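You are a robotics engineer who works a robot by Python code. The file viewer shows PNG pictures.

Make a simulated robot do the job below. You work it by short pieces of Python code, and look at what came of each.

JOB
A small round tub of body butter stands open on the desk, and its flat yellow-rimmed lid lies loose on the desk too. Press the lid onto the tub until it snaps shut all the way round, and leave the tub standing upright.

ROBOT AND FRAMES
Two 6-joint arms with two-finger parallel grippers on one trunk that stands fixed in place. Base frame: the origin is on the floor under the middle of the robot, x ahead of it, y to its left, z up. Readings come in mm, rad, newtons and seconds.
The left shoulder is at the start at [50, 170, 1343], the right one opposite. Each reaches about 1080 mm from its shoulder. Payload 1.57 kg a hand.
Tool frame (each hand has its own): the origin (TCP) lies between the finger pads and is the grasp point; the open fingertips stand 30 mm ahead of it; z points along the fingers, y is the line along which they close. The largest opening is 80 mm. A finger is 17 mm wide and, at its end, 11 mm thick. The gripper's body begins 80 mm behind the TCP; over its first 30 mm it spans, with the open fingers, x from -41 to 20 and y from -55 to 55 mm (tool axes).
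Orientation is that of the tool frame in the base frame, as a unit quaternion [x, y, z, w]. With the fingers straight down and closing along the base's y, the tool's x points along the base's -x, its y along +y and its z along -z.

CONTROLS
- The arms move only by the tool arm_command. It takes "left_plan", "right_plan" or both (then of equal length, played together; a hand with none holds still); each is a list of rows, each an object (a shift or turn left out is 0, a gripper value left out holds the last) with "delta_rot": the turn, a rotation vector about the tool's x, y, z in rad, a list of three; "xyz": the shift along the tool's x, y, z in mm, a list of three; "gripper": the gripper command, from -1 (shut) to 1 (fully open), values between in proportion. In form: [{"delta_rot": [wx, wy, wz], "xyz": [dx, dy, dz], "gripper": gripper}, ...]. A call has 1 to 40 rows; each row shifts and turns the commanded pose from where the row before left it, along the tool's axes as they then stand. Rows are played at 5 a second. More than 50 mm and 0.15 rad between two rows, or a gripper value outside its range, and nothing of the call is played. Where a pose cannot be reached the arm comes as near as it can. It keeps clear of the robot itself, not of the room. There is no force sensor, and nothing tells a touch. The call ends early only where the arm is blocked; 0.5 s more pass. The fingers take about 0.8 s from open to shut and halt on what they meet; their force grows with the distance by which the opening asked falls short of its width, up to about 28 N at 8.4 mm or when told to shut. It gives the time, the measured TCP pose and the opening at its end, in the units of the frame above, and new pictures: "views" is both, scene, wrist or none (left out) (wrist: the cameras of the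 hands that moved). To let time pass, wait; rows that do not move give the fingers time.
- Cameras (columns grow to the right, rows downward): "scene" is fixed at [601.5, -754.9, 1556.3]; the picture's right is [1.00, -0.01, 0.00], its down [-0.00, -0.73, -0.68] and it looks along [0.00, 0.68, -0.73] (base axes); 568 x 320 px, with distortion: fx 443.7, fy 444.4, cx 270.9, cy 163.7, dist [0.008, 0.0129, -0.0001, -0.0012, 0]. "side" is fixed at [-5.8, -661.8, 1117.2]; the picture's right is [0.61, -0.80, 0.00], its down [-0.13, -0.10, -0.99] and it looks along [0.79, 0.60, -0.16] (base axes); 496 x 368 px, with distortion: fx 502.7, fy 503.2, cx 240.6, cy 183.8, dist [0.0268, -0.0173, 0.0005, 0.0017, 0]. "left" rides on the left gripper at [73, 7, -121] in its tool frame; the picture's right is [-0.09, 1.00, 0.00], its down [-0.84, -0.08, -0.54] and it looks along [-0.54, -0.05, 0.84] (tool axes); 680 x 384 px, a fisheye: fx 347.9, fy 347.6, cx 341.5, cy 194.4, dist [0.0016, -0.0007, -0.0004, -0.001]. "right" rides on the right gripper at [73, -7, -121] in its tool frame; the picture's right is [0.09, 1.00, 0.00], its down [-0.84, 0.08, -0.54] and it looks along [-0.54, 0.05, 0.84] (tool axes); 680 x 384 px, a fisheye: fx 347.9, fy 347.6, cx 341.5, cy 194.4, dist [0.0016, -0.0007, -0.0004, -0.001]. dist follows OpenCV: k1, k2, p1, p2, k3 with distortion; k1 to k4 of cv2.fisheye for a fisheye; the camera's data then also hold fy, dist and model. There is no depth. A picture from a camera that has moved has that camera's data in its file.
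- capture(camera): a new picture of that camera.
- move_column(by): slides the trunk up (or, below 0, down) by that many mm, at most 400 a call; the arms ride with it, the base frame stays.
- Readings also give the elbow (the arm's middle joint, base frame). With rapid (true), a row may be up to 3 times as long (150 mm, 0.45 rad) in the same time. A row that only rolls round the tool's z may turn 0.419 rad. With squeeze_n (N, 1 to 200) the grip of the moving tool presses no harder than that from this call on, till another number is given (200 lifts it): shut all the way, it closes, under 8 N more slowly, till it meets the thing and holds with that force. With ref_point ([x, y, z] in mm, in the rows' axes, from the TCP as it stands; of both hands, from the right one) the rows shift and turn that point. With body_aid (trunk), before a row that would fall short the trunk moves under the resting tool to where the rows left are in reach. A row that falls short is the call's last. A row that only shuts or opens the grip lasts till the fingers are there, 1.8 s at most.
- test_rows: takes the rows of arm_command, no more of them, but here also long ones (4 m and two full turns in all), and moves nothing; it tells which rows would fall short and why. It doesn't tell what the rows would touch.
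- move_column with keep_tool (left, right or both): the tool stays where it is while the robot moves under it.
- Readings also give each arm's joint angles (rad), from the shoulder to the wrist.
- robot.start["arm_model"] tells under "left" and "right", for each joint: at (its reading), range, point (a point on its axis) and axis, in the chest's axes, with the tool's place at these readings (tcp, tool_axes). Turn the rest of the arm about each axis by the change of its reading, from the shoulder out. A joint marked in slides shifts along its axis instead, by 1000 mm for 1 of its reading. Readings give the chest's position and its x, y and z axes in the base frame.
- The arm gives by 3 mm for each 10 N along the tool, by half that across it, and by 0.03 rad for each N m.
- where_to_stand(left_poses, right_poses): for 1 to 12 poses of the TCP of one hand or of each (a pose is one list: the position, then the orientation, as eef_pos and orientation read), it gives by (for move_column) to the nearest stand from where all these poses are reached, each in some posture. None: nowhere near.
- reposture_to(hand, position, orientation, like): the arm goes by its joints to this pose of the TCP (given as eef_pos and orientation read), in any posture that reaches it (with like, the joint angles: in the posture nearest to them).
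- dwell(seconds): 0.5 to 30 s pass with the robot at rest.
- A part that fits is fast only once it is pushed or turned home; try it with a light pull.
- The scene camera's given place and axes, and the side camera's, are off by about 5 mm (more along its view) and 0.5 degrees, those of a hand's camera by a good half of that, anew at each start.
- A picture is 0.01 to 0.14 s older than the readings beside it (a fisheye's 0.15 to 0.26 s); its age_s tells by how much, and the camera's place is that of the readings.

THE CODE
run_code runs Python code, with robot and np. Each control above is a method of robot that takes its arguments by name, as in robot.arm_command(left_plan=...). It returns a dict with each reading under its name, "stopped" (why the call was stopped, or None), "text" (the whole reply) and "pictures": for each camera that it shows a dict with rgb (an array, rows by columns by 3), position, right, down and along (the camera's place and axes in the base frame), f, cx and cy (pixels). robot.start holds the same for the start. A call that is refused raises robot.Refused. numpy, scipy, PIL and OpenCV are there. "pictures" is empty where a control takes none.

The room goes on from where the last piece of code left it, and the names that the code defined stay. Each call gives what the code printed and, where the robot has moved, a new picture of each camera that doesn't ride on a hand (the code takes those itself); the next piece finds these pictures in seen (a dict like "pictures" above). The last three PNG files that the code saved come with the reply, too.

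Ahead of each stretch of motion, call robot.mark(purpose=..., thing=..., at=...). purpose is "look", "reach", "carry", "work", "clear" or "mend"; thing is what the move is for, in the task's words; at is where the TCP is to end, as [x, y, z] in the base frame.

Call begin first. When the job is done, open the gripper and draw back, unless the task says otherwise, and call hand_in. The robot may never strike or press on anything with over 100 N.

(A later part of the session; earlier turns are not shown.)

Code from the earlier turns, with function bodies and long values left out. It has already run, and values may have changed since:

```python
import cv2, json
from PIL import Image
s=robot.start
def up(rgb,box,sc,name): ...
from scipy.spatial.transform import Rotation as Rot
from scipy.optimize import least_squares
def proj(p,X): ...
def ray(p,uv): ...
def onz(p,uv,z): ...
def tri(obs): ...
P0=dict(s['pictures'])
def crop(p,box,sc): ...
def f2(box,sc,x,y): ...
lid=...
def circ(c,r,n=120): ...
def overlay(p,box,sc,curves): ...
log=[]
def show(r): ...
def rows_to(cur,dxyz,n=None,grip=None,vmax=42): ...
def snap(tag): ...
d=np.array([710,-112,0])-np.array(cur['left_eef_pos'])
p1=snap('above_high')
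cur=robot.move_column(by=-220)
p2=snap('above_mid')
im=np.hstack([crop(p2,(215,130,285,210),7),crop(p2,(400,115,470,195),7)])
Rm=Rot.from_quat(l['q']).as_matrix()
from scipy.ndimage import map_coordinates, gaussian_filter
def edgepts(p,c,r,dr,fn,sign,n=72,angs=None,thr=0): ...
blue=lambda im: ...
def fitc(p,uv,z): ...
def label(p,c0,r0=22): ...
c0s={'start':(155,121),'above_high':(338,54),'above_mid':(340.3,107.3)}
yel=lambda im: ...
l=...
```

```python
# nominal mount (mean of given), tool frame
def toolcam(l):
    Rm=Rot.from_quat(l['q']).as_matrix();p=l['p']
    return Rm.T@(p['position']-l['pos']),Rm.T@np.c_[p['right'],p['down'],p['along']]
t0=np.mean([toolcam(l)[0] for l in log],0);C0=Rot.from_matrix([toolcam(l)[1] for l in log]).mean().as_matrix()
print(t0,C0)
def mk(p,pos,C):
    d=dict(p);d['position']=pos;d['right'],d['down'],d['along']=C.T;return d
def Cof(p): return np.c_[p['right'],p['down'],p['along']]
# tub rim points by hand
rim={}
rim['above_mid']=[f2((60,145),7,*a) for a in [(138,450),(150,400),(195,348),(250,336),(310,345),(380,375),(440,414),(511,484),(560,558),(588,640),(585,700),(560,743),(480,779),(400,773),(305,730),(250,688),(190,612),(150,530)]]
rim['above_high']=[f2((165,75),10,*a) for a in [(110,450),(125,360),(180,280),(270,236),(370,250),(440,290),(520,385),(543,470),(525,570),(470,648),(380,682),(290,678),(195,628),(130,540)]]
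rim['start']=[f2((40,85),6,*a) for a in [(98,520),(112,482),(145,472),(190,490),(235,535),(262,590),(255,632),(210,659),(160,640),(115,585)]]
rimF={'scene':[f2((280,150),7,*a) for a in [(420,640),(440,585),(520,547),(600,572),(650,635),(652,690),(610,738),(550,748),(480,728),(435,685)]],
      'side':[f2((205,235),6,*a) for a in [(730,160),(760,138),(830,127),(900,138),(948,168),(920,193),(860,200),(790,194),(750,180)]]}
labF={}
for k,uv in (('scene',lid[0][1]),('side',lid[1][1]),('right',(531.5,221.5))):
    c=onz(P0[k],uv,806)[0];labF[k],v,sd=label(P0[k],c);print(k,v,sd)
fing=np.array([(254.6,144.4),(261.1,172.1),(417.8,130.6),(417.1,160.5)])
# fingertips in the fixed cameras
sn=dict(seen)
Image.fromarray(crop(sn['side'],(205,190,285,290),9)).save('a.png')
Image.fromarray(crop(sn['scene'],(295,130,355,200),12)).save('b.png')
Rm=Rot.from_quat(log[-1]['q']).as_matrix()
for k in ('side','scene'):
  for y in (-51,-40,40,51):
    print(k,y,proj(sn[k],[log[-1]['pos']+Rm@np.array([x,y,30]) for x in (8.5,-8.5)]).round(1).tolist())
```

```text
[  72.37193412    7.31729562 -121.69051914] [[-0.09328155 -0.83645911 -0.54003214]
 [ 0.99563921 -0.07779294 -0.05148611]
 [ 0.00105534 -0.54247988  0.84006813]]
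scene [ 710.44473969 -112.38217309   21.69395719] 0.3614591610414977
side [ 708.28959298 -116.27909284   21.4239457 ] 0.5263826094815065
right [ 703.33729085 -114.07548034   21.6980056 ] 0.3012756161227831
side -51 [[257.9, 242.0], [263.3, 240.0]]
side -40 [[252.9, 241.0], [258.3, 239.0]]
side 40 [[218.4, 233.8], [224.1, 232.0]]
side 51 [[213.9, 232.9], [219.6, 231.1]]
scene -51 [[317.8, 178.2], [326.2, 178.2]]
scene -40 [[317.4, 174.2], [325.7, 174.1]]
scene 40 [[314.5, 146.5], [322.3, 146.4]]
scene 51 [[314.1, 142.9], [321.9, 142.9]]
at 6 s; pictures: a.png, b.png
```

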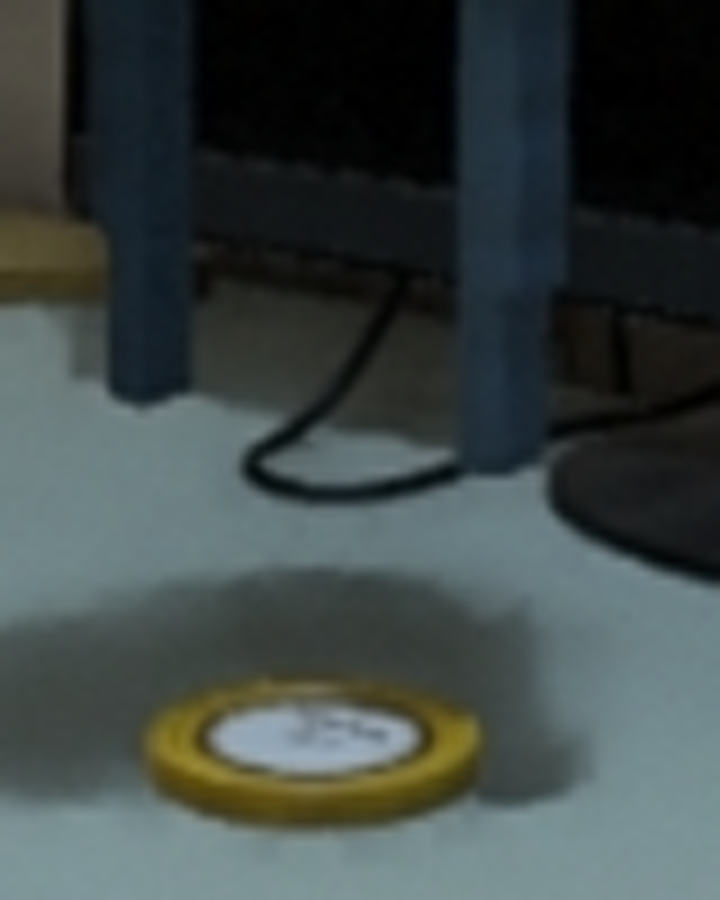

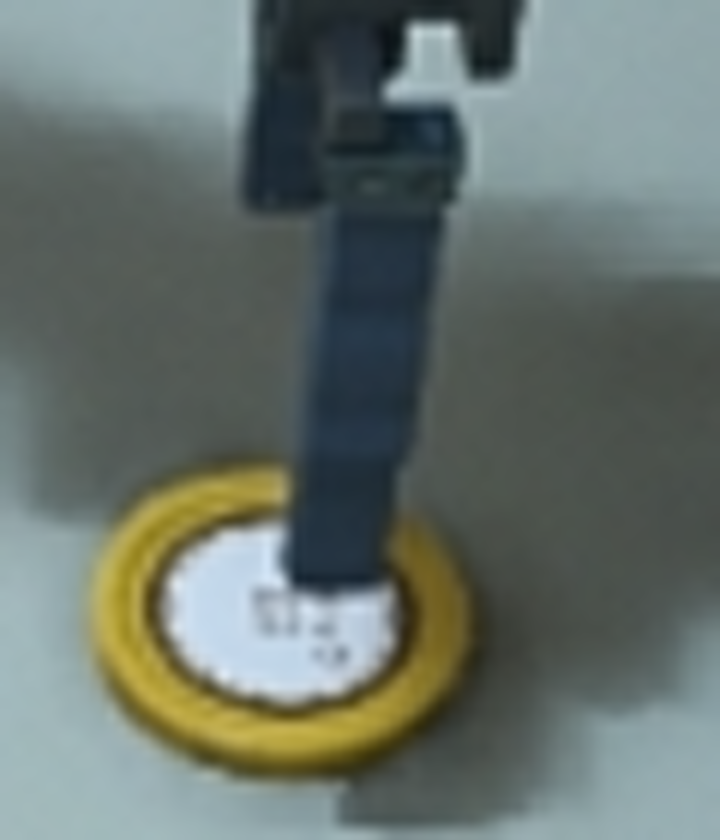

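```python
fixfing=[('above_mid','side',(8.5,40,30),(220.4,234.8)),('above_mid','side',(8.5,-51,30),(260.4,242.6)),
         ('above_mid','scene',(8.5,-51,30),(318.4,178.7)),('above_mid','scene',(-8.5,-51,30),(326.6,178.7)),('above_mid','scene',(8.5,40,30),(314.9,147.2))]
def circres(p,uv,c,r):
    # distance in px (approx) of the edge points from the projected circle
    X=onz(p,uv,c[2]);d=X[:,:2]-c[:2];n=np.linalg.norm(d,axis=1)
    t=np.arctan2(d[:,1],d[:,0])
    A=proj(p,np.c_[c[0]+r*np.cos(t),c[1]+r*np.sin(t),np.full(len(t),c[2])])
    B=proj(p,np.c_[c[0]+r*np.cos(t+.01),c[1]+r*np.sin(t+.01),np.full(len(t),c[2])])
    T=B-A;T/=np.linalg.norm(T,axis=1,keepdims=True);e=np.asarray(uv)-A
    return e[:,0]*T[:,1]-e[:,1]*T[:,0]
def unpack(v,views):
    o=dict(m=v[:6],lid=v[6:9],rl=v[9],tub=v[10:13],rt=v[13],gap=v[14],bias=v[15]);i=16
    for k in ('scene','side','right'): 
        o[k]=mk(P0[k],P0[k]['position']+v[i:i+3],Rot.from_rotvec(v[i+3:i+6]).as_matrix()@Cof(P0[k]));o['d'+k]=v[i:i+6];i+=6
    o['t']=t0+v[:3];o['C']=Rot.from_rotvec(v[3:6]).as_matrix()@C0
    o['tool']=mk(P0['left'],o['t'],o['C'])
    for l in views:
        dv=v[i:i+6];i+=6
        pos=l['pos']+dv[:3];Rm=Rot.from_rotvec(dv[3:]).as_matrix()@Rot.from_quat(l['q']).as_matrix()
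        o[l['tag']]=dict(pos=pos,R=Rm,cam=mk(l['p'],pos+Rm@o['t'],Rm@o['C']),d=dv)
    return o
def res(v,views):
    o=unpack(v,views);r=[o['m'][:3]/2.0,o['m'][3:]/0.005,[o['gap']/0.5,o['bias']/0.2]]
    for k,w in (('scene',1),('side',1),('right',.7)):
        r+=[o['d'+k][:3]/(4*w),o['d'+k][3:]/(0.007*w)]
        r.append((circres(o[k],labF[k],o['lid'],o['rl'])-o['bias'])/0.25/np.sqrt(len(labF[k])/6))
        if k in rimF: r.append(circres(o[k],rimF[k],o['tub'],o['rt'])/0.7)
    for l in views:
        e=o[l['tag']];r+=[e['d'][:3]/np.array([.8,1.2,.7]),e['d'][3:]/0.002]
        if 'lab' in l and l.get('lidfree',True): r.append((circres(e['cam'],l['lab'],o['lid'],o['rl'])-o['bias'])/0.2/np.sqrt(len(l['lab'])/8))
        if l['tag'] in rim: r.append(circres(e['cam'],rim[l['tag']],o['tub'],o['rt'])/0.6)
    g=39.95+o['gap']
    r.append(((proj(o['tool'],[(8.5,-g,30),(-8.5,-g,30),(8.5,g,30),(-8.5,g,30)])-fing)/0.7).ravel())
    for tag,k,X,uv in fixfing:
        e=o[tag];r.append((proj(o[k],e['pos']+e['R']@np.array(X))[0]-uv)/0.6)
    return np.concatenate(r)
def solve(views):
    v=np.zeros(16+18+6*len(views));v[6:14]=[710,-112,805,21.8,765,-299,846,31]
    sc=np.ones(len(v));sc[3:6]=.003
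    for i in range(16,len(v),6): sc[i+3:i+6]=.003
    r=least_squares(res,v,args=(views,),x_scale=sc)
    o=unpack(r.x,views);sd=np.sqrt(np.diag(np.linalg.inv(r.jac.T@r.jac)))
    np.set_printoptions(precision=3,suppress=True)
    print('cost',2*r.cost,len(r.fun));print('mount',o['m'],'gap',o['gap'],'bias',o['bias'])
    print('lid',o['lid'],o['rl'],sd[6:10]);print('tub',o['tub'],o['rt'],sd[10:14])
    for l in views: print(l['tag'],o[l['tag']]['pos'],o[l['tag']]['d'])
    for k in ('scene','side','right'):print(k,o['d'+k])
    return o
o=solve(log)
e=o['above_mid'];print('lid in tool',e['R'].T@(o['lid']-e['pos']))
print(fitc(e['cam'],log[-1]['out'],o['lid'][2]-2))
```

```text
cost 57.41803578494557 540
mount [ 2.023  1.347 -2.86  -0.003 -0.001 -0.004] gap 0.1995852900721551 bias 0.13589837289541376
lid [ 709.822 -111.517  805.041] 22.27429064454822 [0.84  0.917 0.955 0.136]
tub [ 764.146 -297.249  845.797] 31.08751147815736 [1.014 1.083 1.109 0.144]
start [ 651.23   167.82  1121.426] [-0.07  -0.98   0.126 -0.001  0.     0.001]
above_high [ 709.945 -110.838 1120.919] [ 0.245  2.262  0.219  0.001 -0.001 -0.   ]
above_mid [ 709.392 -113.523  901.915] [-0.208 -1.423 -0.385  0.     0.    -0.   ]
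scene [-0.981  2.    -1.168 -0.001 -0.001  0.001]
side [-1.565  0.353  0.128  0.003  0.001  0.001]
right [ 1.654 -0.386  1.146  0.001 -0.003 -0.002]
lid in tool [-0.665  1.573 96.881]
(array([ 710.235, -111.556,   35.083]), np.float64(0.19893408692849698))
at 6 s; pictures: none, as the robot has not moved
```

```python
def ov2(p,rgb,box,sc,curves):
    d=dict(p);d['rgb']=rgb;return overlay(d,box,sc,curves)
N=6
avg={k:np.mean([robot.capture(camera=k)['pictures'][k]['rgb'].astype(float) for i in range(N)],0).astype(np.uint8) for k in ('side',)}
lc=o['lid'];tc=o['tub']
cv=[(circ((lc[0],lc[1],806),34,40),(255,0,0)),(circ((lc[0],lc[1],797),35,40),(0,0,255)),(circ(tc,31,40),(255,0,0)),(circ((tc[0],tc[1],797),29.5,40),(0,0,255))]
Image.fromarray(ov2(o['side'],avg['side'],(215,255,265,290),20,cv)).save('a.png')
Image.fromarray(ov2(o['side'],P0['side']['rgb'],(320,250,372,302),16,cv)).save('b.png')
Image.fromarray(ov2(o['above_mid']['cam'],p2['rgb'],(60,145,200,275),7,cv)).save('c.png')
```

```text
at 6 s; pictures: a.png, b.png, c.png
```

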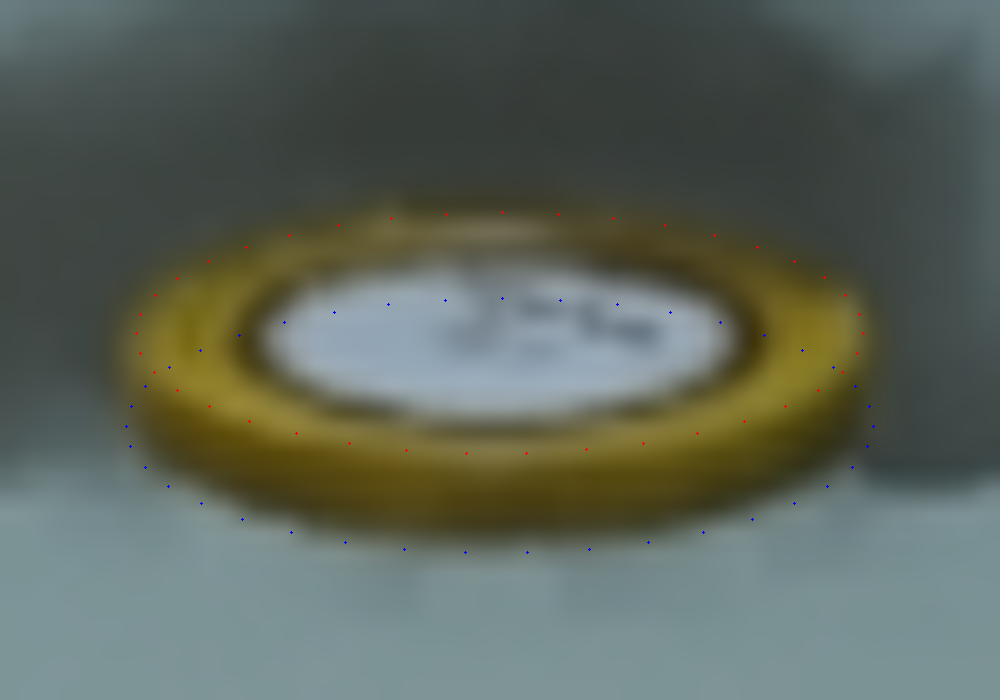

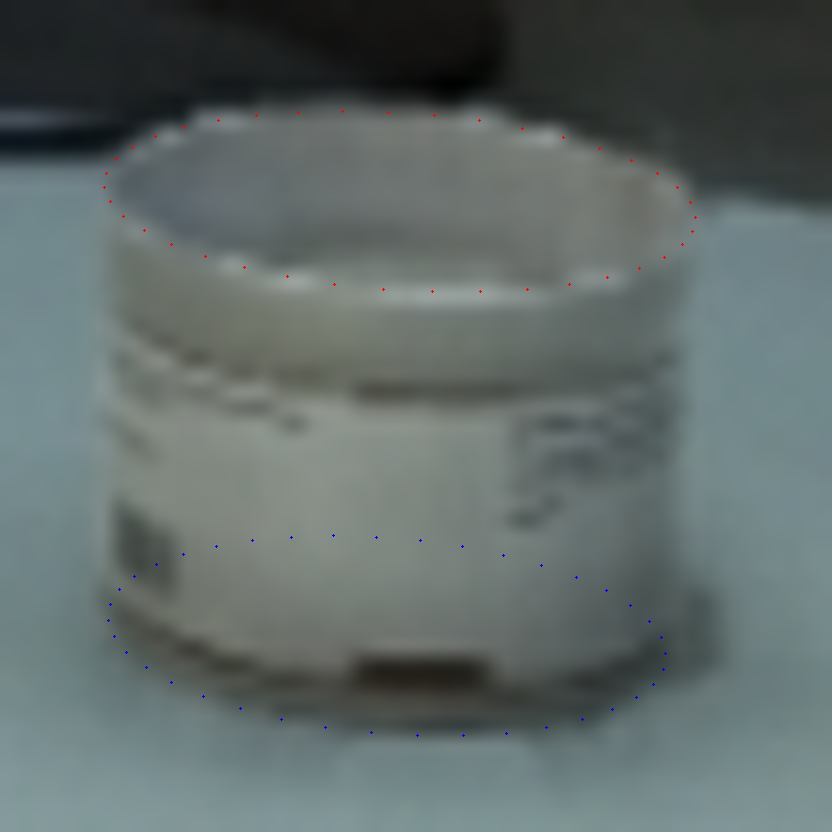

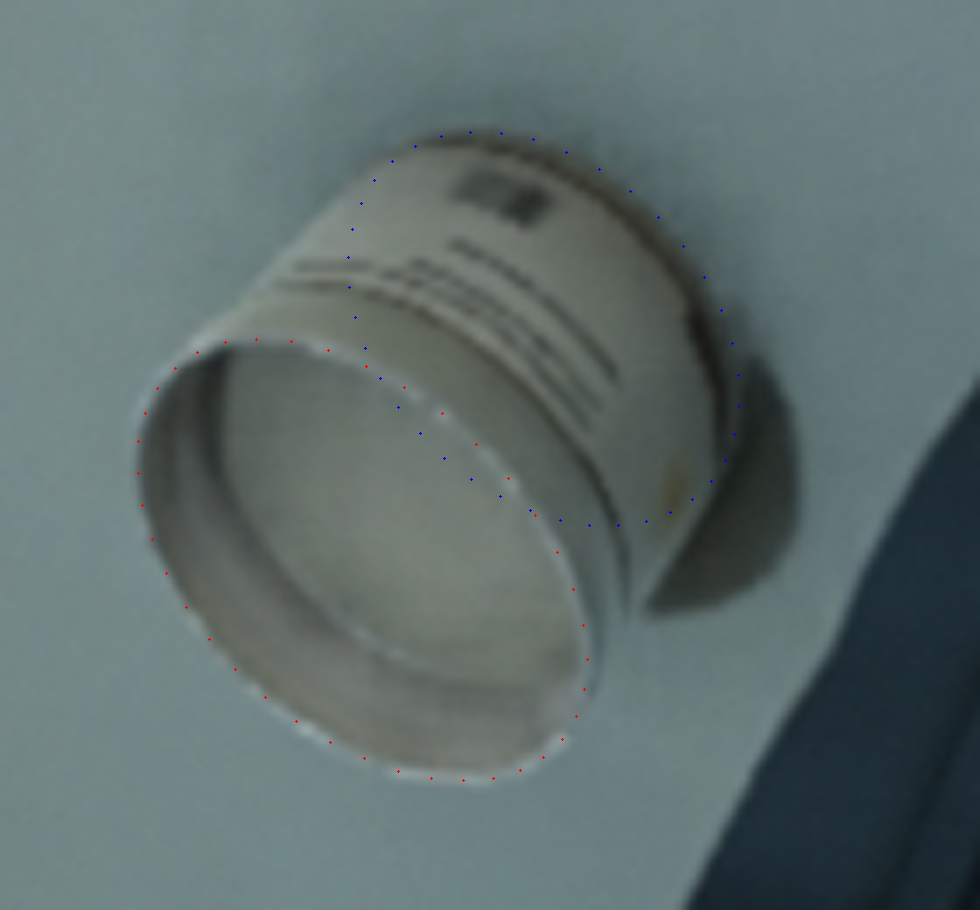

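```python
robot.mark(purpose='reach',thing='lid',at=[710,-112,829])
cur=robot.move_column(by=-72.5);show(cur);print(cur['left_joint angles'])
p3=snap('at_lid')
Image.fromarray(crop(p3,(225,60,455,250),4)).save('a.png')
sd=robot.capture(camera='side')['pictures']['side']
Image.fromarray(crop(sd,(205,240,275,295),14)).save('b.png')
l=log[-1];Rm=Rot.from_quat(l['q']).as_matrix()
cam=mk(p3,l['pos']+Rm@o['t'],Rm@o['C'])
l['lab'],v,sdv=label(cam,o['lid']);print(v,sdv,len(l['lab']))
o=solve(log);e=o['at_lid'];print('lid in tool',e['R'].T@(o['lid']-e['pos']))
```

```text
{'stopped': None, 'clock': 7.0, 'left_eef_pos': [710.0, -112.2, 827.7], 'left_orientation': [0.0, 1.0, 0.001, -0.001], 'left_opening': 79.9, 'right_eef_pos': [470.4, -470.7, 827.9], 'chest position': [0.6, -0.4, 1049.8]}
[-0.403, 0.0, 0.126, 0.192, -0.002, -1.571, 0.403]
[ 709.564 -109.872   21.743] 0.06843820921907906 72
cost 70.89354241903035 618
mount [ 2.495  1.059 -3.254 -0.005 -0.003 -0.004] gap 0.30890301849936336 bias 0.1090410896308354
lid [ 710.437 -110.958  803.701] 22.2969540445285 [0.648 0.732 0.834 0.135]
tub [ 764.83  -297.209  844.557] 31.157139418850743 [0.876 0.911 1.021 0.14 ]
start [ 651.17   168.54  1121.397] [-0.13  -0.26   0.097 -0.001  0.     0.001]
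above_high [ 710.045 -110.85  1120.665] [ 0.345  2.25  -0.035  0.001 -0.001 -0.   ]
above_mid [ 709.866 -113.098  900.914] [ 0.266 -0.998 -1.386  0.001  0.    -0.   ]
at_lid [ 709.526 -113.168  828.982] [-0.474 -0.968  1.282 -0.    -0.     0.   ]
scene [-0.99   1.183 -0.794 -0.001 -0.002  0.001]
side [-2.271 -0.177 -0.033  0.003  0.002  0.001]
right [ 1.514 -0.618  1.068  0.001 -0.003 -0.002]
lid in tool [-0.953  2.163 25.284]
at 7 s; pictures: scene, side, a.png, b.png
```

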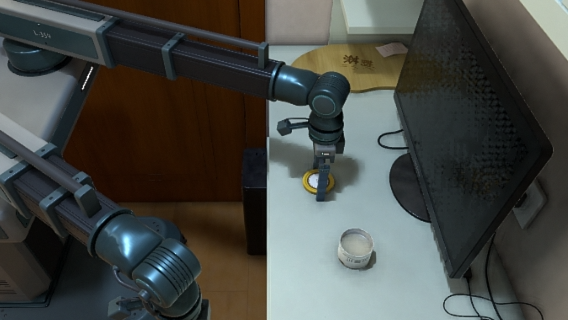

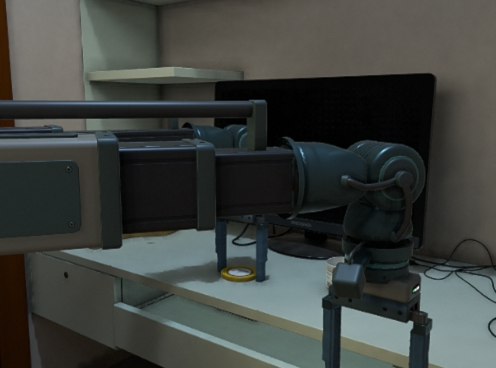

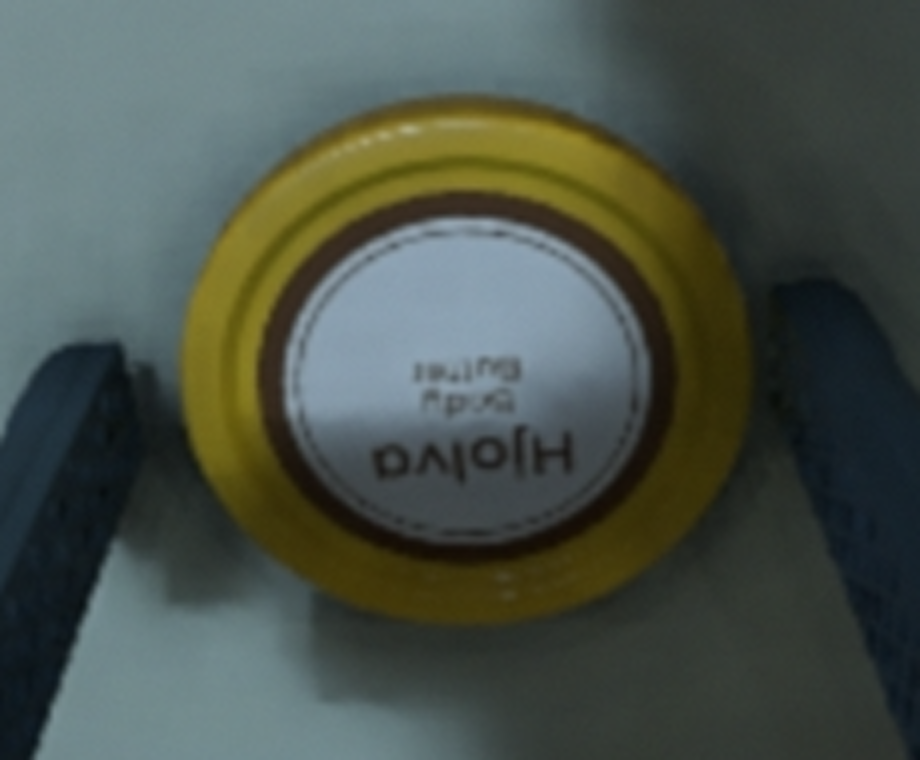

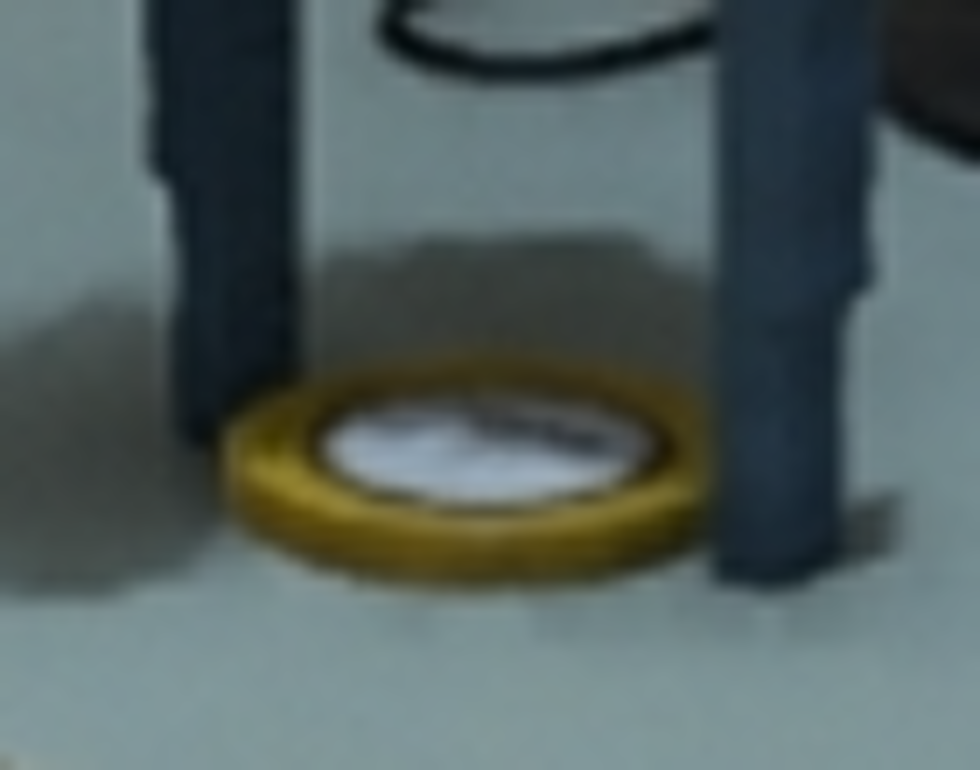

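```python
robot.mark(purpose='reach',thing='lid',at=[710,-111,829])
cur=robot.arm_command(left_plan=[{'xyz':[-0.8,2.0,0],'gripper':0.85},{'gripper':0.55}]);show(cur);print(cur['left_joint angles'])
p4=snap('gripped')
def lidtool(p,z=25.3,c0=(-1,0)):
    cam=mk(p,o['t'],o['C'])
    uv,v,sdv=label(cam,(c0[0],c0[1],z))
    # free 3D fit with known radius
    f=lambda c:circres(cam,uv,c,o['rl'])+o['bias']
    r=least_squares(lambda c:np.abs(circres(cam,uv,c,o['rl'])),[v[0],v[1],z])
    return v,sdv,r.x,np.sqrt(np.mean(r.fun**2))
print(lidtool(p3,c0=(-1,2)));print(lidtool(p4))
Image.fromarray(crop(p4,(225,60,455,250),4)).save('a.png')
sd=robot.capture(camera='side')['pictures']['side']
Image.fromarray(crop(sd,(205,240,275,295),14)).save('b.png')
```

```text
{'stopped': None, 'clock': 7.7, 'left_eef_pos': [710.2, -112.8, 828.2], 'left_orientation': [0.0, 1.0, 0.002, -0.002], 'left_opening': 71.3, 'right_eef_pos': [470.4, -470.7, 828.0], 'chest position': [0.6, -0.4, 1049.9]}
[-0.401, 0.0, 0.126, 0.192, -0.002, -1.574, 0.401]
(array([-0.954,  2.159, 22.227]), np.float64(0.06627255319066797), array([-1.193,  2.141, 25.776]), np.float64(0.12332505077936809))
(array([ 0.121, -0.245, 22.202]), np.float64(0.0754574416312517), array([-0.2  , -0.279, 25.95 ]), np.float64(0.14115425821352195))
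at 8 s; pictures: scene, side, a.png, b.png
```

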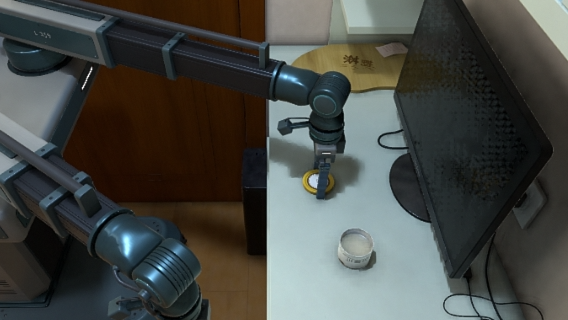

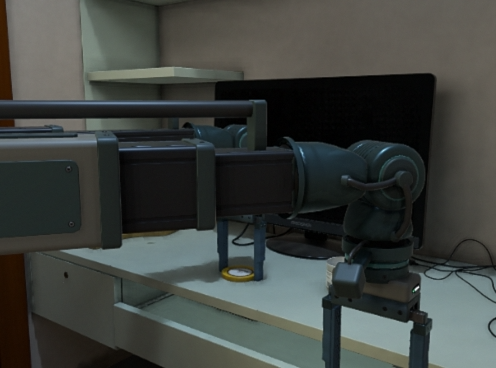

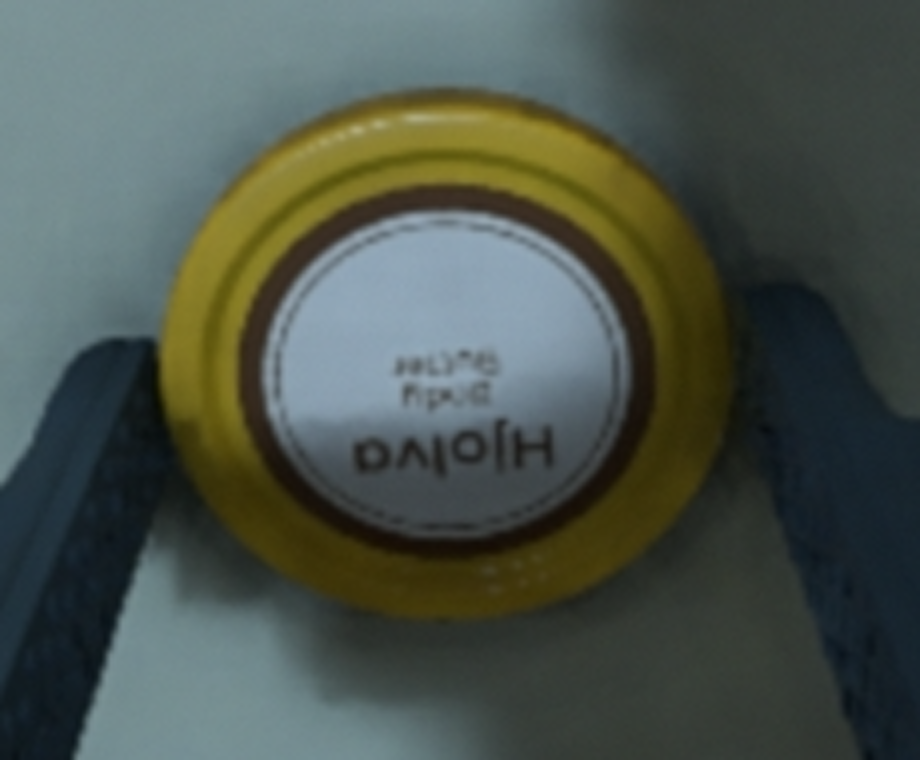

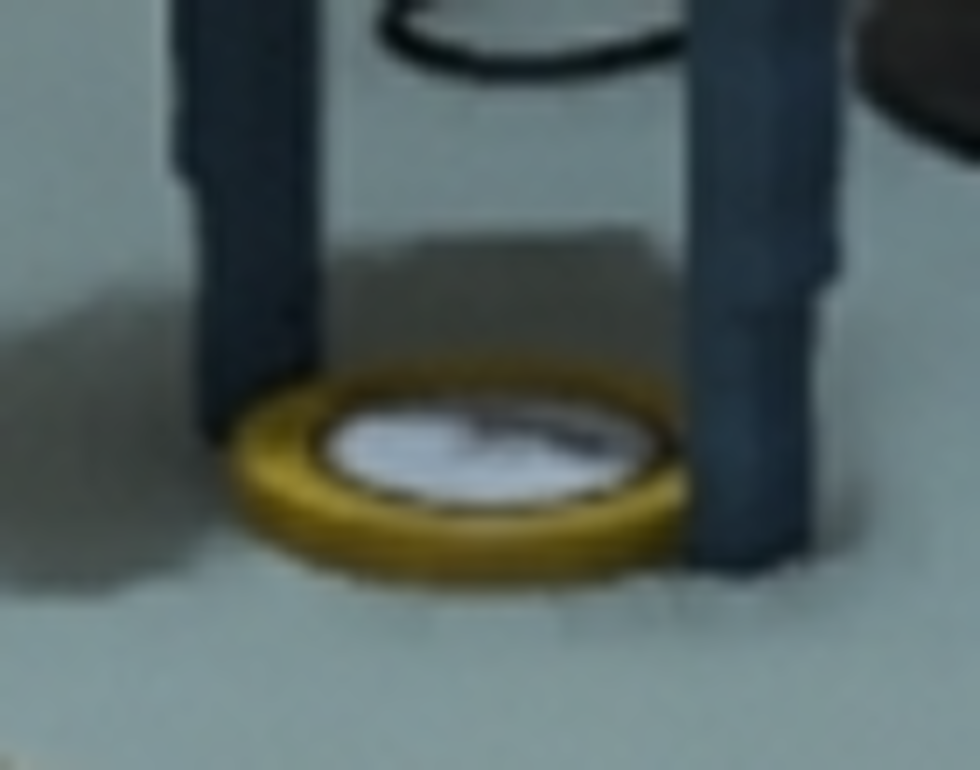

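```python
c=robot.capture(camera='left');print([k for k in c.keys()])
cur=robot.dwell(seconds=0.5);show(cur)
p4=snap('gripped2')
print(lidtool(p4))
Image.fromarray(crop(p4,(225,60,455,250),4)).save('a.png')
```

```text
['stopped', 'text', 'taken', 'pictures']
{'stopped': None, 'clock': 8.2, 'left_eef_pos': [710.3, -112.7, 828.3], 'left_orientation': [0.0, 1.0, 0.002, -0.002], 'left_opening': 71.3, 'right_eef_pos': [470.4, -470.7, 828.0], 'chest position': [0.6, -0.4, 1049.9]}
(array([ 0.132, -0.195, 22.203]), np.float64(0.07012071592084715), array([-0.184, -0.229, 25.933]), np.float64(0.13335192346073552))
at 8 s; pictures: scene, side, a.png
```

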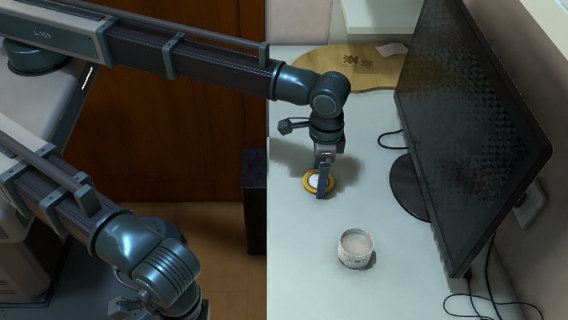

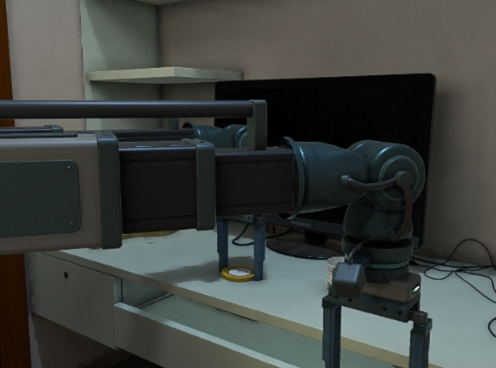

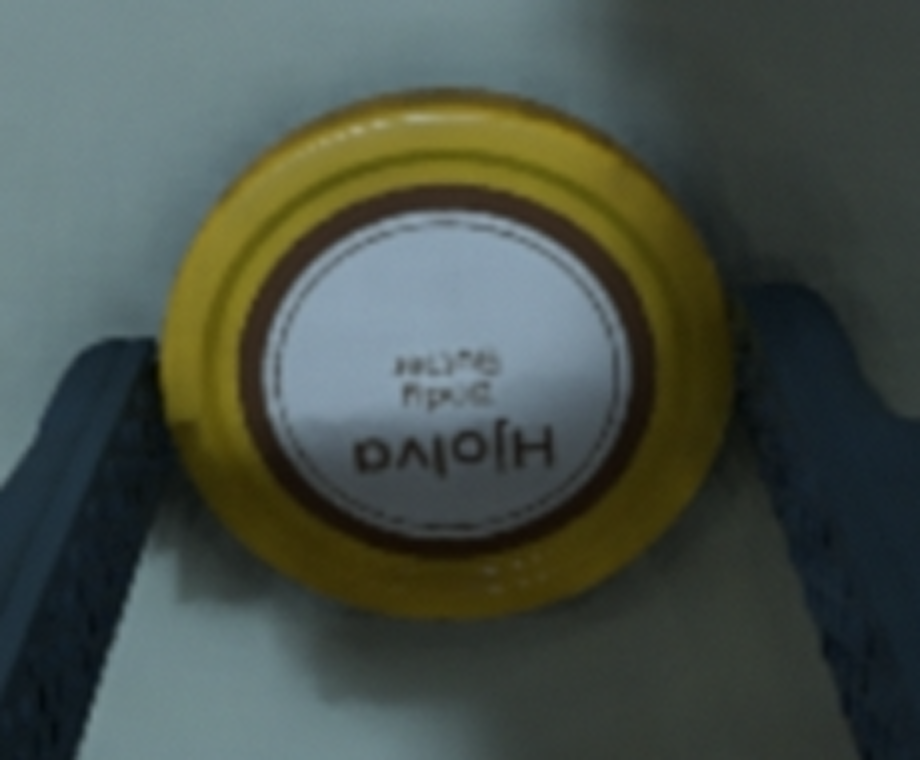

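```python
log[-1]['lidfree']=False
robot.mark(purpose='carry',thing='lid',at=[710,-111,924])
cur=robot.move_column(by=95);show(cur);print(cur['left_joint angles'])
p5=snap('lifted')
print(lidtool(p5))
Image.fromarray(p5['rgb']).save('a.png')
Image.fromarray(crop(p5,(70,130,210,260),7)).save('b.png')
sd=robot.capture(camera='side')['pictures']['side']
Image.fromarray(crop(sd,(205,190,275,245),14)).save('c.png')
```

```text
{'stopped': None, 'clock': 9.9, 'left_eef_pos': [711.7, -109.4, 924.4], 'left_orientation': [0.0, 1.0, 0.002, -0.002], 'left_opening': 71.3, 'right_eef_pos': [470.7, -471.6, 923.8], 'chest position': [1.0, -0.3, 1145.1]}
[-0.4, 0.0, 0.126, 0.192, -0.002, -1.574, 0.401]
(array([ 0.137, -0.189, 22.198]), np.float64(0.07855327309183238), array([-0.197, -0.226, 25.972]), np.float64(0.14578266705262244))
at 10 s; pictures: scene, side, a.png, b.png, c.png
```

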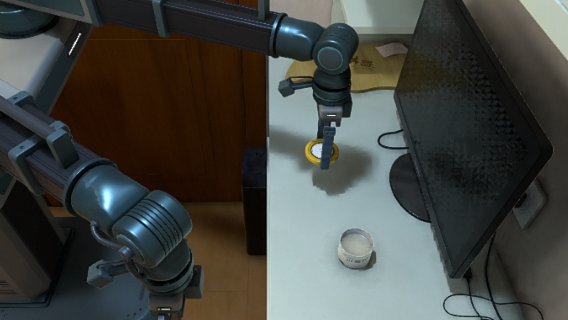

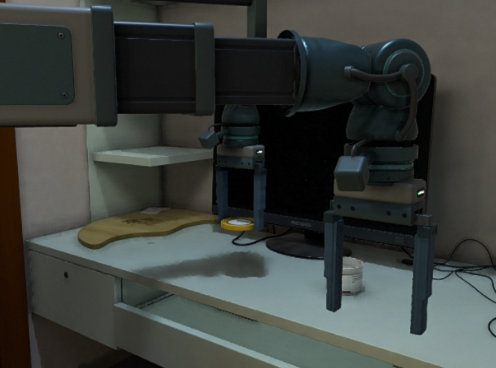

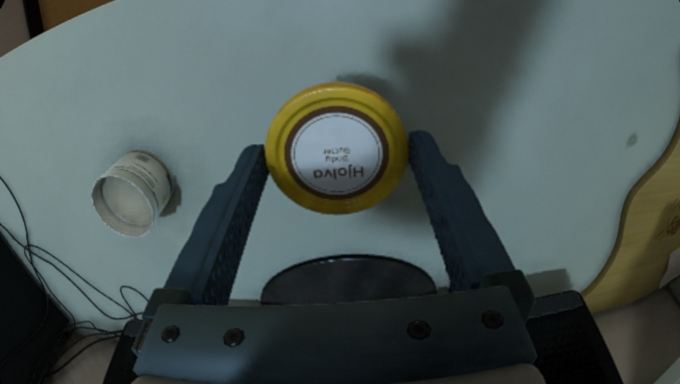

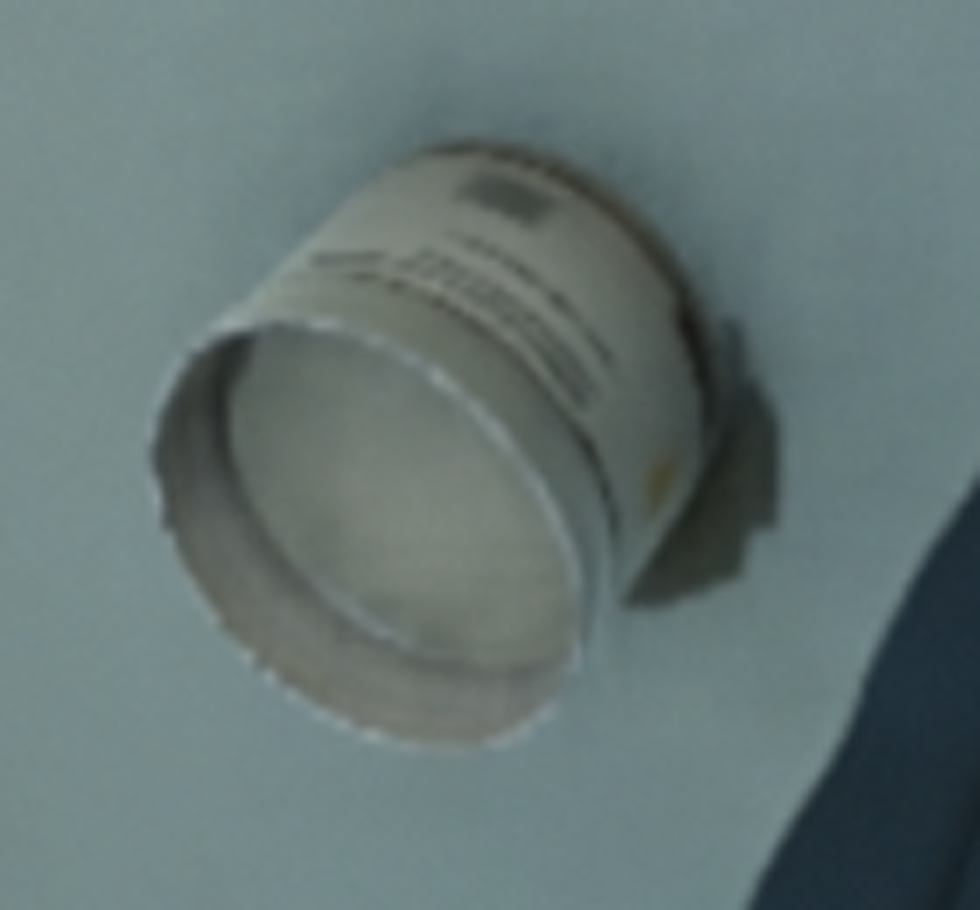

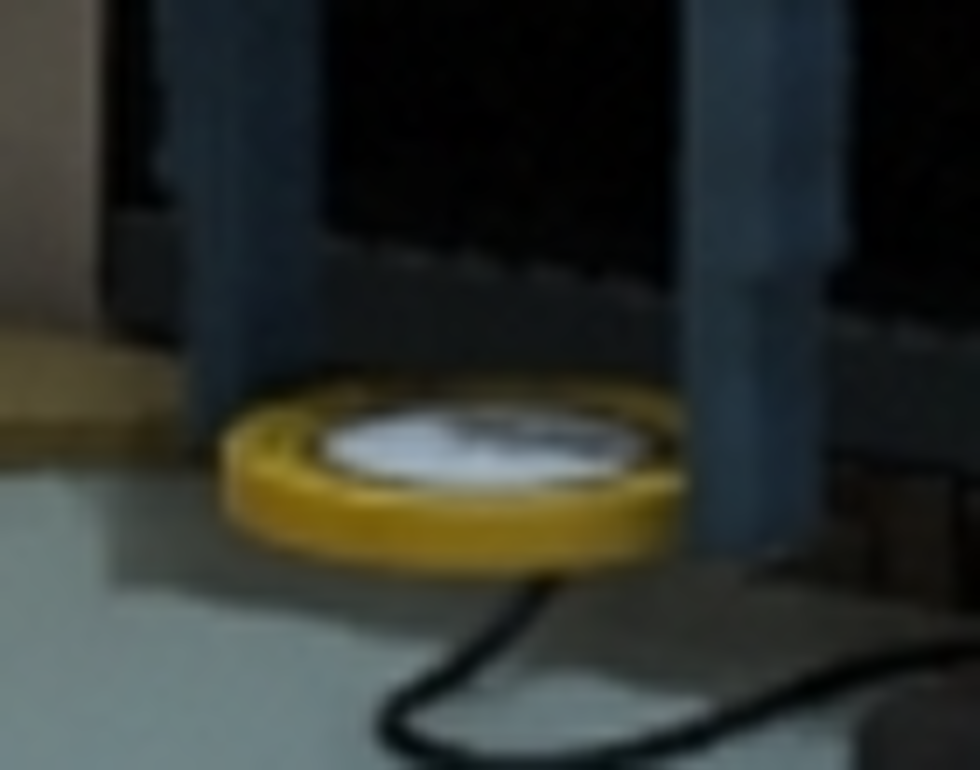

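```python
rim['lifted']=[f2((70,130),7,*a) for a in [(152,450),(178,368),(230,325),(315,322),(380,343),(440,378),(500,433),(550,505),(578,585),(577,650),(550,708),(495,742),(440,749),(372,735),(320,712),(270,676),(215,612),(168,530)]]
views=[l for l in log if l['tag'] not in('gripped','gripped2')]
o=solve(views);e=o['lifted']
tt=e['R'].T@(o['tub']-e['pos']);print('tub in tool',tt)
d=o['tub']-e['pos'];d[2]=0;print(d)
print(robot.test_rows(left_plan=rows_to(cur,d))['text'])
```

```text
cost 73.56041236141706 642
mount [ 2.481  1.046 -3.248 -0.005 -0.003 -0.004] gap 0.3062168170876129 bias 0.10959608852674554
lid [ 710.418 -110.689  803.572] 22.298823304254512 [0.611 0.669 0.821 0.134]
tub [ 764.85  -296.96   844.326] 31.151533755571748 [0.829 0.856 0.991 0.131]
start [ 651.159  168.696 1121.353] [-0.141 -0.104  0.053 -0.001  0.     0.001]
above_high [ 710.042 -110.663 1120.594] [ 0.342  2.437 -0.106  0.002 -0.001 -0.   ]
above_mid [ 709.854 -112.859  900.789] [ 0.254 -0.759 -1.511  0.001  0.001 -0.   ]
at_lid [ 709.491 -112.897  828.889] [-0.509 -0.697  1.189 -0.    -0.     0.   ]
lifted [ 711.764 -110.278  924.737] [ 0.064 -0.878  0.337 -0.001 -0.    -0.   ]
scene [-0.982  1.184 -0.816 -0.001 -0.002  0.001]
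side [-2.279 -0.084 -0.13   0.003  0.002  0.001]
right [ 1.477 -0.535  1.064  0.001 -0.003 -0.002]
tub in tool [ -53.403 -186.934   79.613]
[  53.086 -186.682    0.   ]
every row is in reach
at 10 s; pictures: scene, side
```

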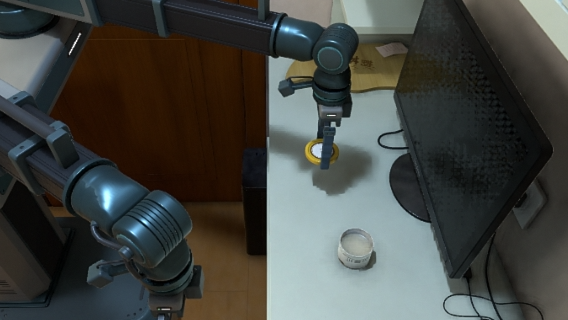

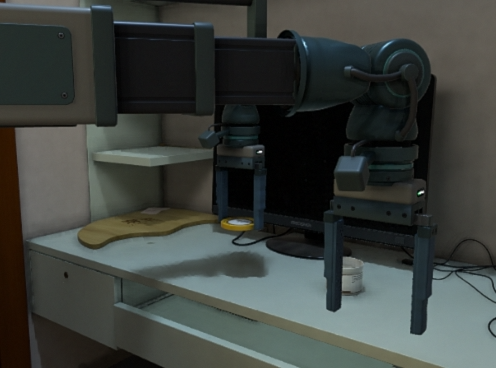

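```python
robot.mark(purpose='carry',thing='lid',at=[765,-297,924])
cur=robot.arm_command(left_plan=rows_to(cur,[54,-186.4,0],n=8));show(cur);print(cur['left_joint angles'])
p6=snap('over_tub')
print(lidtool(p6))
Image.fromarray(crop(p6,(250,40,430,230),5)).save('a.png')
sc6=robot.capture(camera='scene')['pictures']['scene'];sd6=robot.capture(camera='side')['pictures']['side']
Image.fromarray(crop(sc6,(325,190,395,280),11)).save('b.png')
Image.fromarray(crop(sd6,(315,210,385,305),10)).save('c.png')
```

```text
{'stopped': None, 'clock': 12.0, 'left_eef_pos': [767.1, -297.9, 922.8], 'left_orientation': [0.0, 1.0, 0.002, -0.002], 'left_opening': 71.3, 'right_eef_pos': [470.4, -471.6, 923.7], 'chest position': [1.0, -0.6, 1145.1]}
[-0.578, 0.0, 0.216, 0.237, -0.002, -1.574, 0.579]
(array([ 0.135, -0.196, 22.197]), np.float64(0.07393233715098281), array([-0.207, -0.233, 25.986]), np.float64(0.13988125854564498))
at 12 s; pictures: scene, side, a.png, b.png, c.png
```

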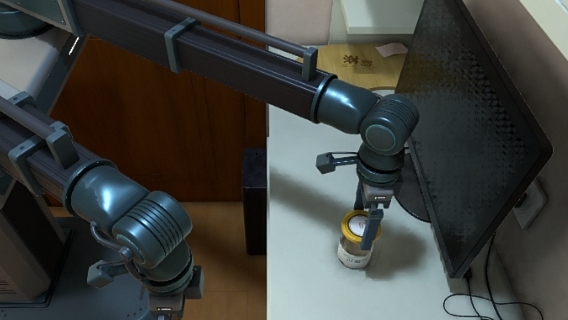

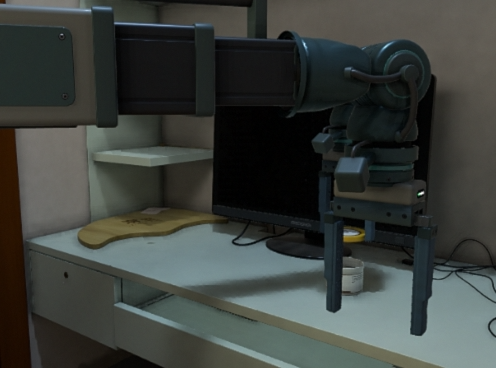

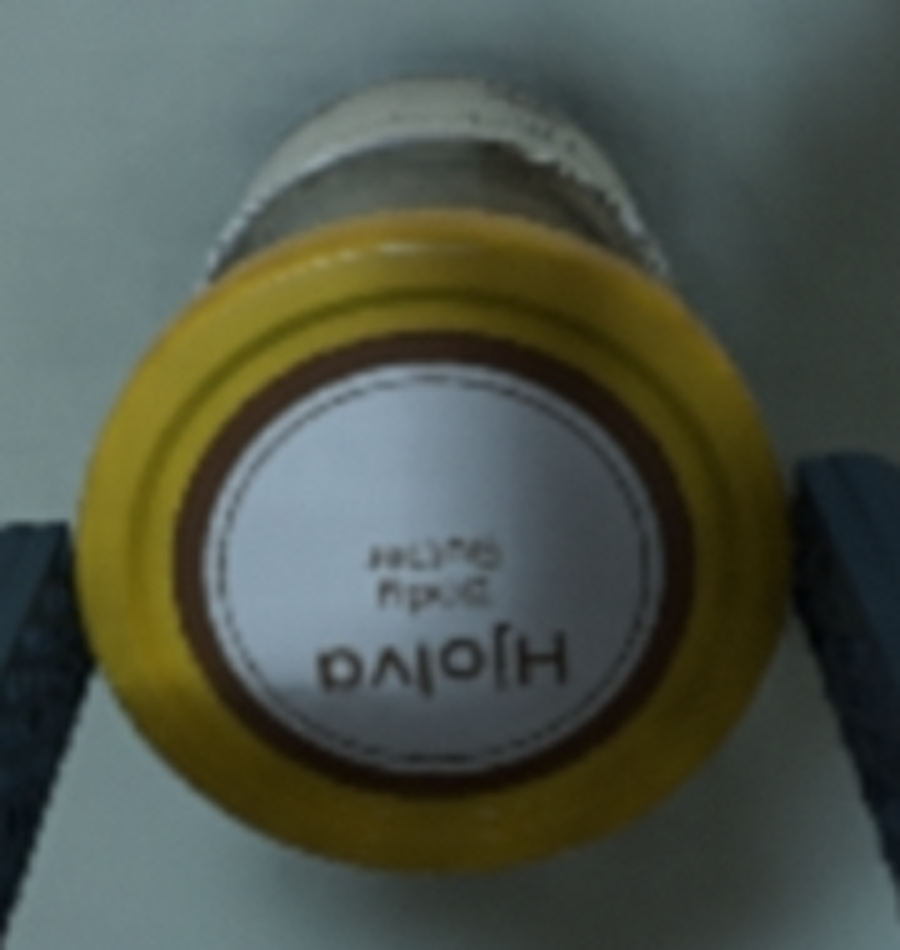

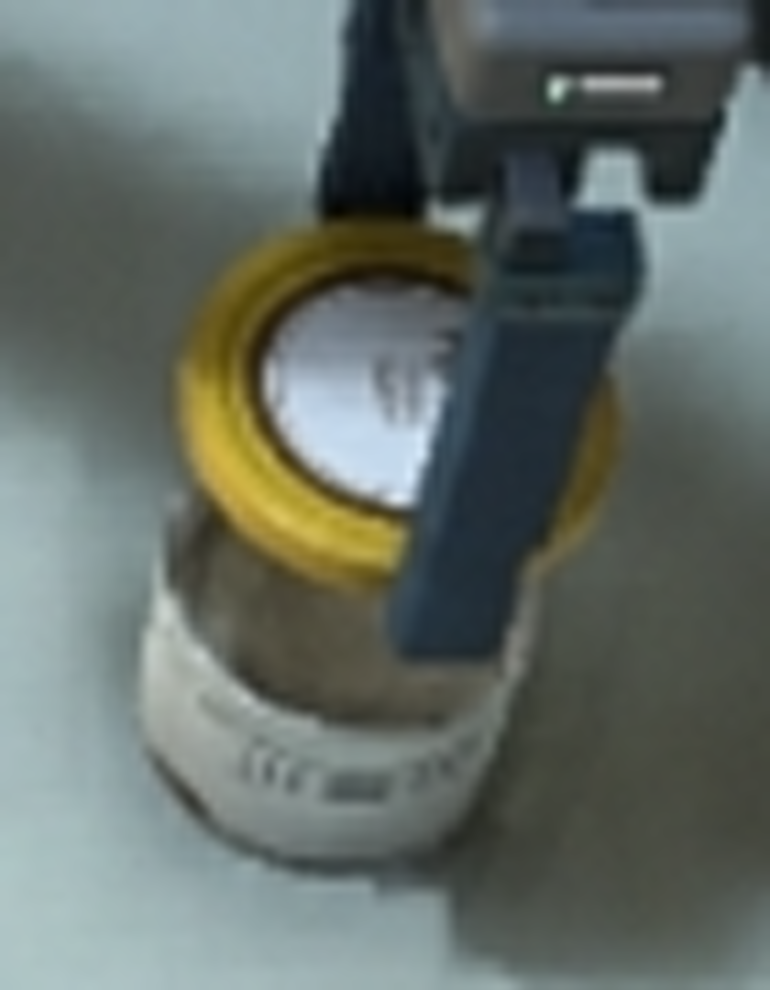

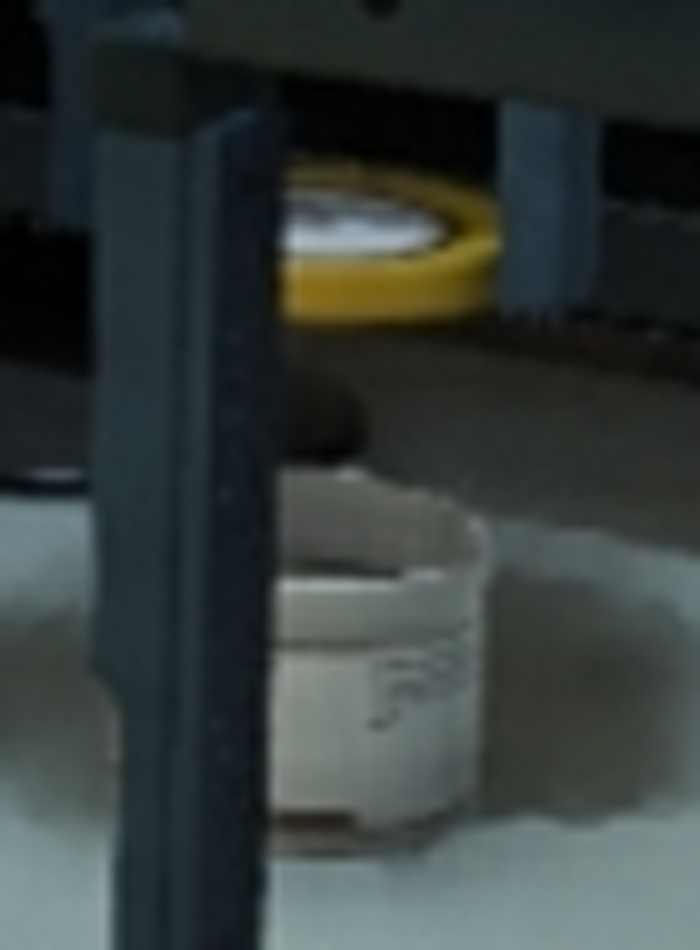

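```python
def multi(k,n=5):
    ps=[robot.capture(camera=k)['pictures'][k] for i in range(n)]
    d=dict(ps[0]);d['rgb']=np.mean([p['rgb'].astype(float) for p in ps],0).round().astype(np.uint8);return d
p6=multi('left');sc6=multi('scene');sd6=multi('side')
cam=mk(p6,o['t'],o['C'])
gray=lambda im:im.mean(2)
angs=np.radians(np.arange(-58,59,3))
uv=edgepts(cam,(0,0,79.5),31.1,3.0,lambda im:(lambda g:g-gaussian_filter(g,2.0))(gray(im)),0,angs=angs)
hand=np.array([f2((250,40),5,*a) for a in [(210,272),(235,238),(280,193),(330,155),(380,137),(440,132),(490,136),(540,153),(590,182),(630,222),(660,268)]])
for U in (uv,hand):
  for z in (78.5,79.5,80.5):
    r=least_squares(lambda c:circres(cam,U,np.array([c[0],c[1],z]),o['rt']),[0,0],loss='soft_l1',f_scale=.4);print(z,r.x,np.std(r.fun))
im=overlay(cam,(280,45,400,110),8,[(circ((0,0,79.5),31.15,90),(255,0,0))])
for a in uv:
    cv2.circle(im,tuple(int(round(x)) for x in (a-np.array([280,45])+.5)*8-.5),2,(0,255,0),-1)
Image.fromarray(im).save('a.png')
# scene: held lid
camS=dict(o['scene']);camS['rgb']=sc6['rgb']
zl=923.5-25.9
c=np.array([765,-297,zl])
for it in range(3):
    U=edgepts(camS,c,22.2,2.5,blue,-1,angs=np.radians(np.arange(75,262,6)))
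    r=least_squares(lambda v:circres(camS,U,np.array([v[0],v[1],zl]),o['rl']-.3),c[:2]);c[:2]=r.x
print('scene lid',c,np.std(r.fun),'tub',o['tub'])
r=least_squares(lambda v:circres(o['scene'],rimF['scene'],np.array([v[0],v[1],o['tub'][2]]),o['rt']),c[:2]);print('scene tub',r.x)
cv=[(circ(c,22.2,40),(255,0,0)),(circ(c-[0,0,3],35.6,60),(255,0,0)),(circ(o['tub'],31.15,60),(0,0,255))]
Image.fromarray(overlay(camS,(325,190,395,280),11,cv)).save('b.png')
camD=dict(o['side']);camD['rgb']=sd6['rgb']
cv=[(circ(c,22.2,40),(255,0,0)),(circ(c-[0,0,7.5],35.6,60),(255,0,0)),(circ(o['tub'],31.15,60),(0,0,255))]
Image.fromarray(overlay(camD,(325,215,380,280),15,cv)).save('c.png')
```

```text
78.5 [2.002 0.022] 1.2124232265000197
79.5 [ 1.815 -0.046] 1.2119632272205612
80.5 [ 1.628 -0.108] 1.2120651944470207
78.5 [1.413 0.05 ] 0.5919167487552267
79.5 [ 1.234 -0.004] 0.5544716508116261
80.5 [ 1.056 -0.057] 0.5213801491889356
scene lid [ 765.395 -296.68   897.6  ] 0.21535026359042464 tub [ 764.85  -296.96   844.326]
scene tub [ 764.93  -297.326]
at 12 s; pictures: a.png, b.png, c.png
```

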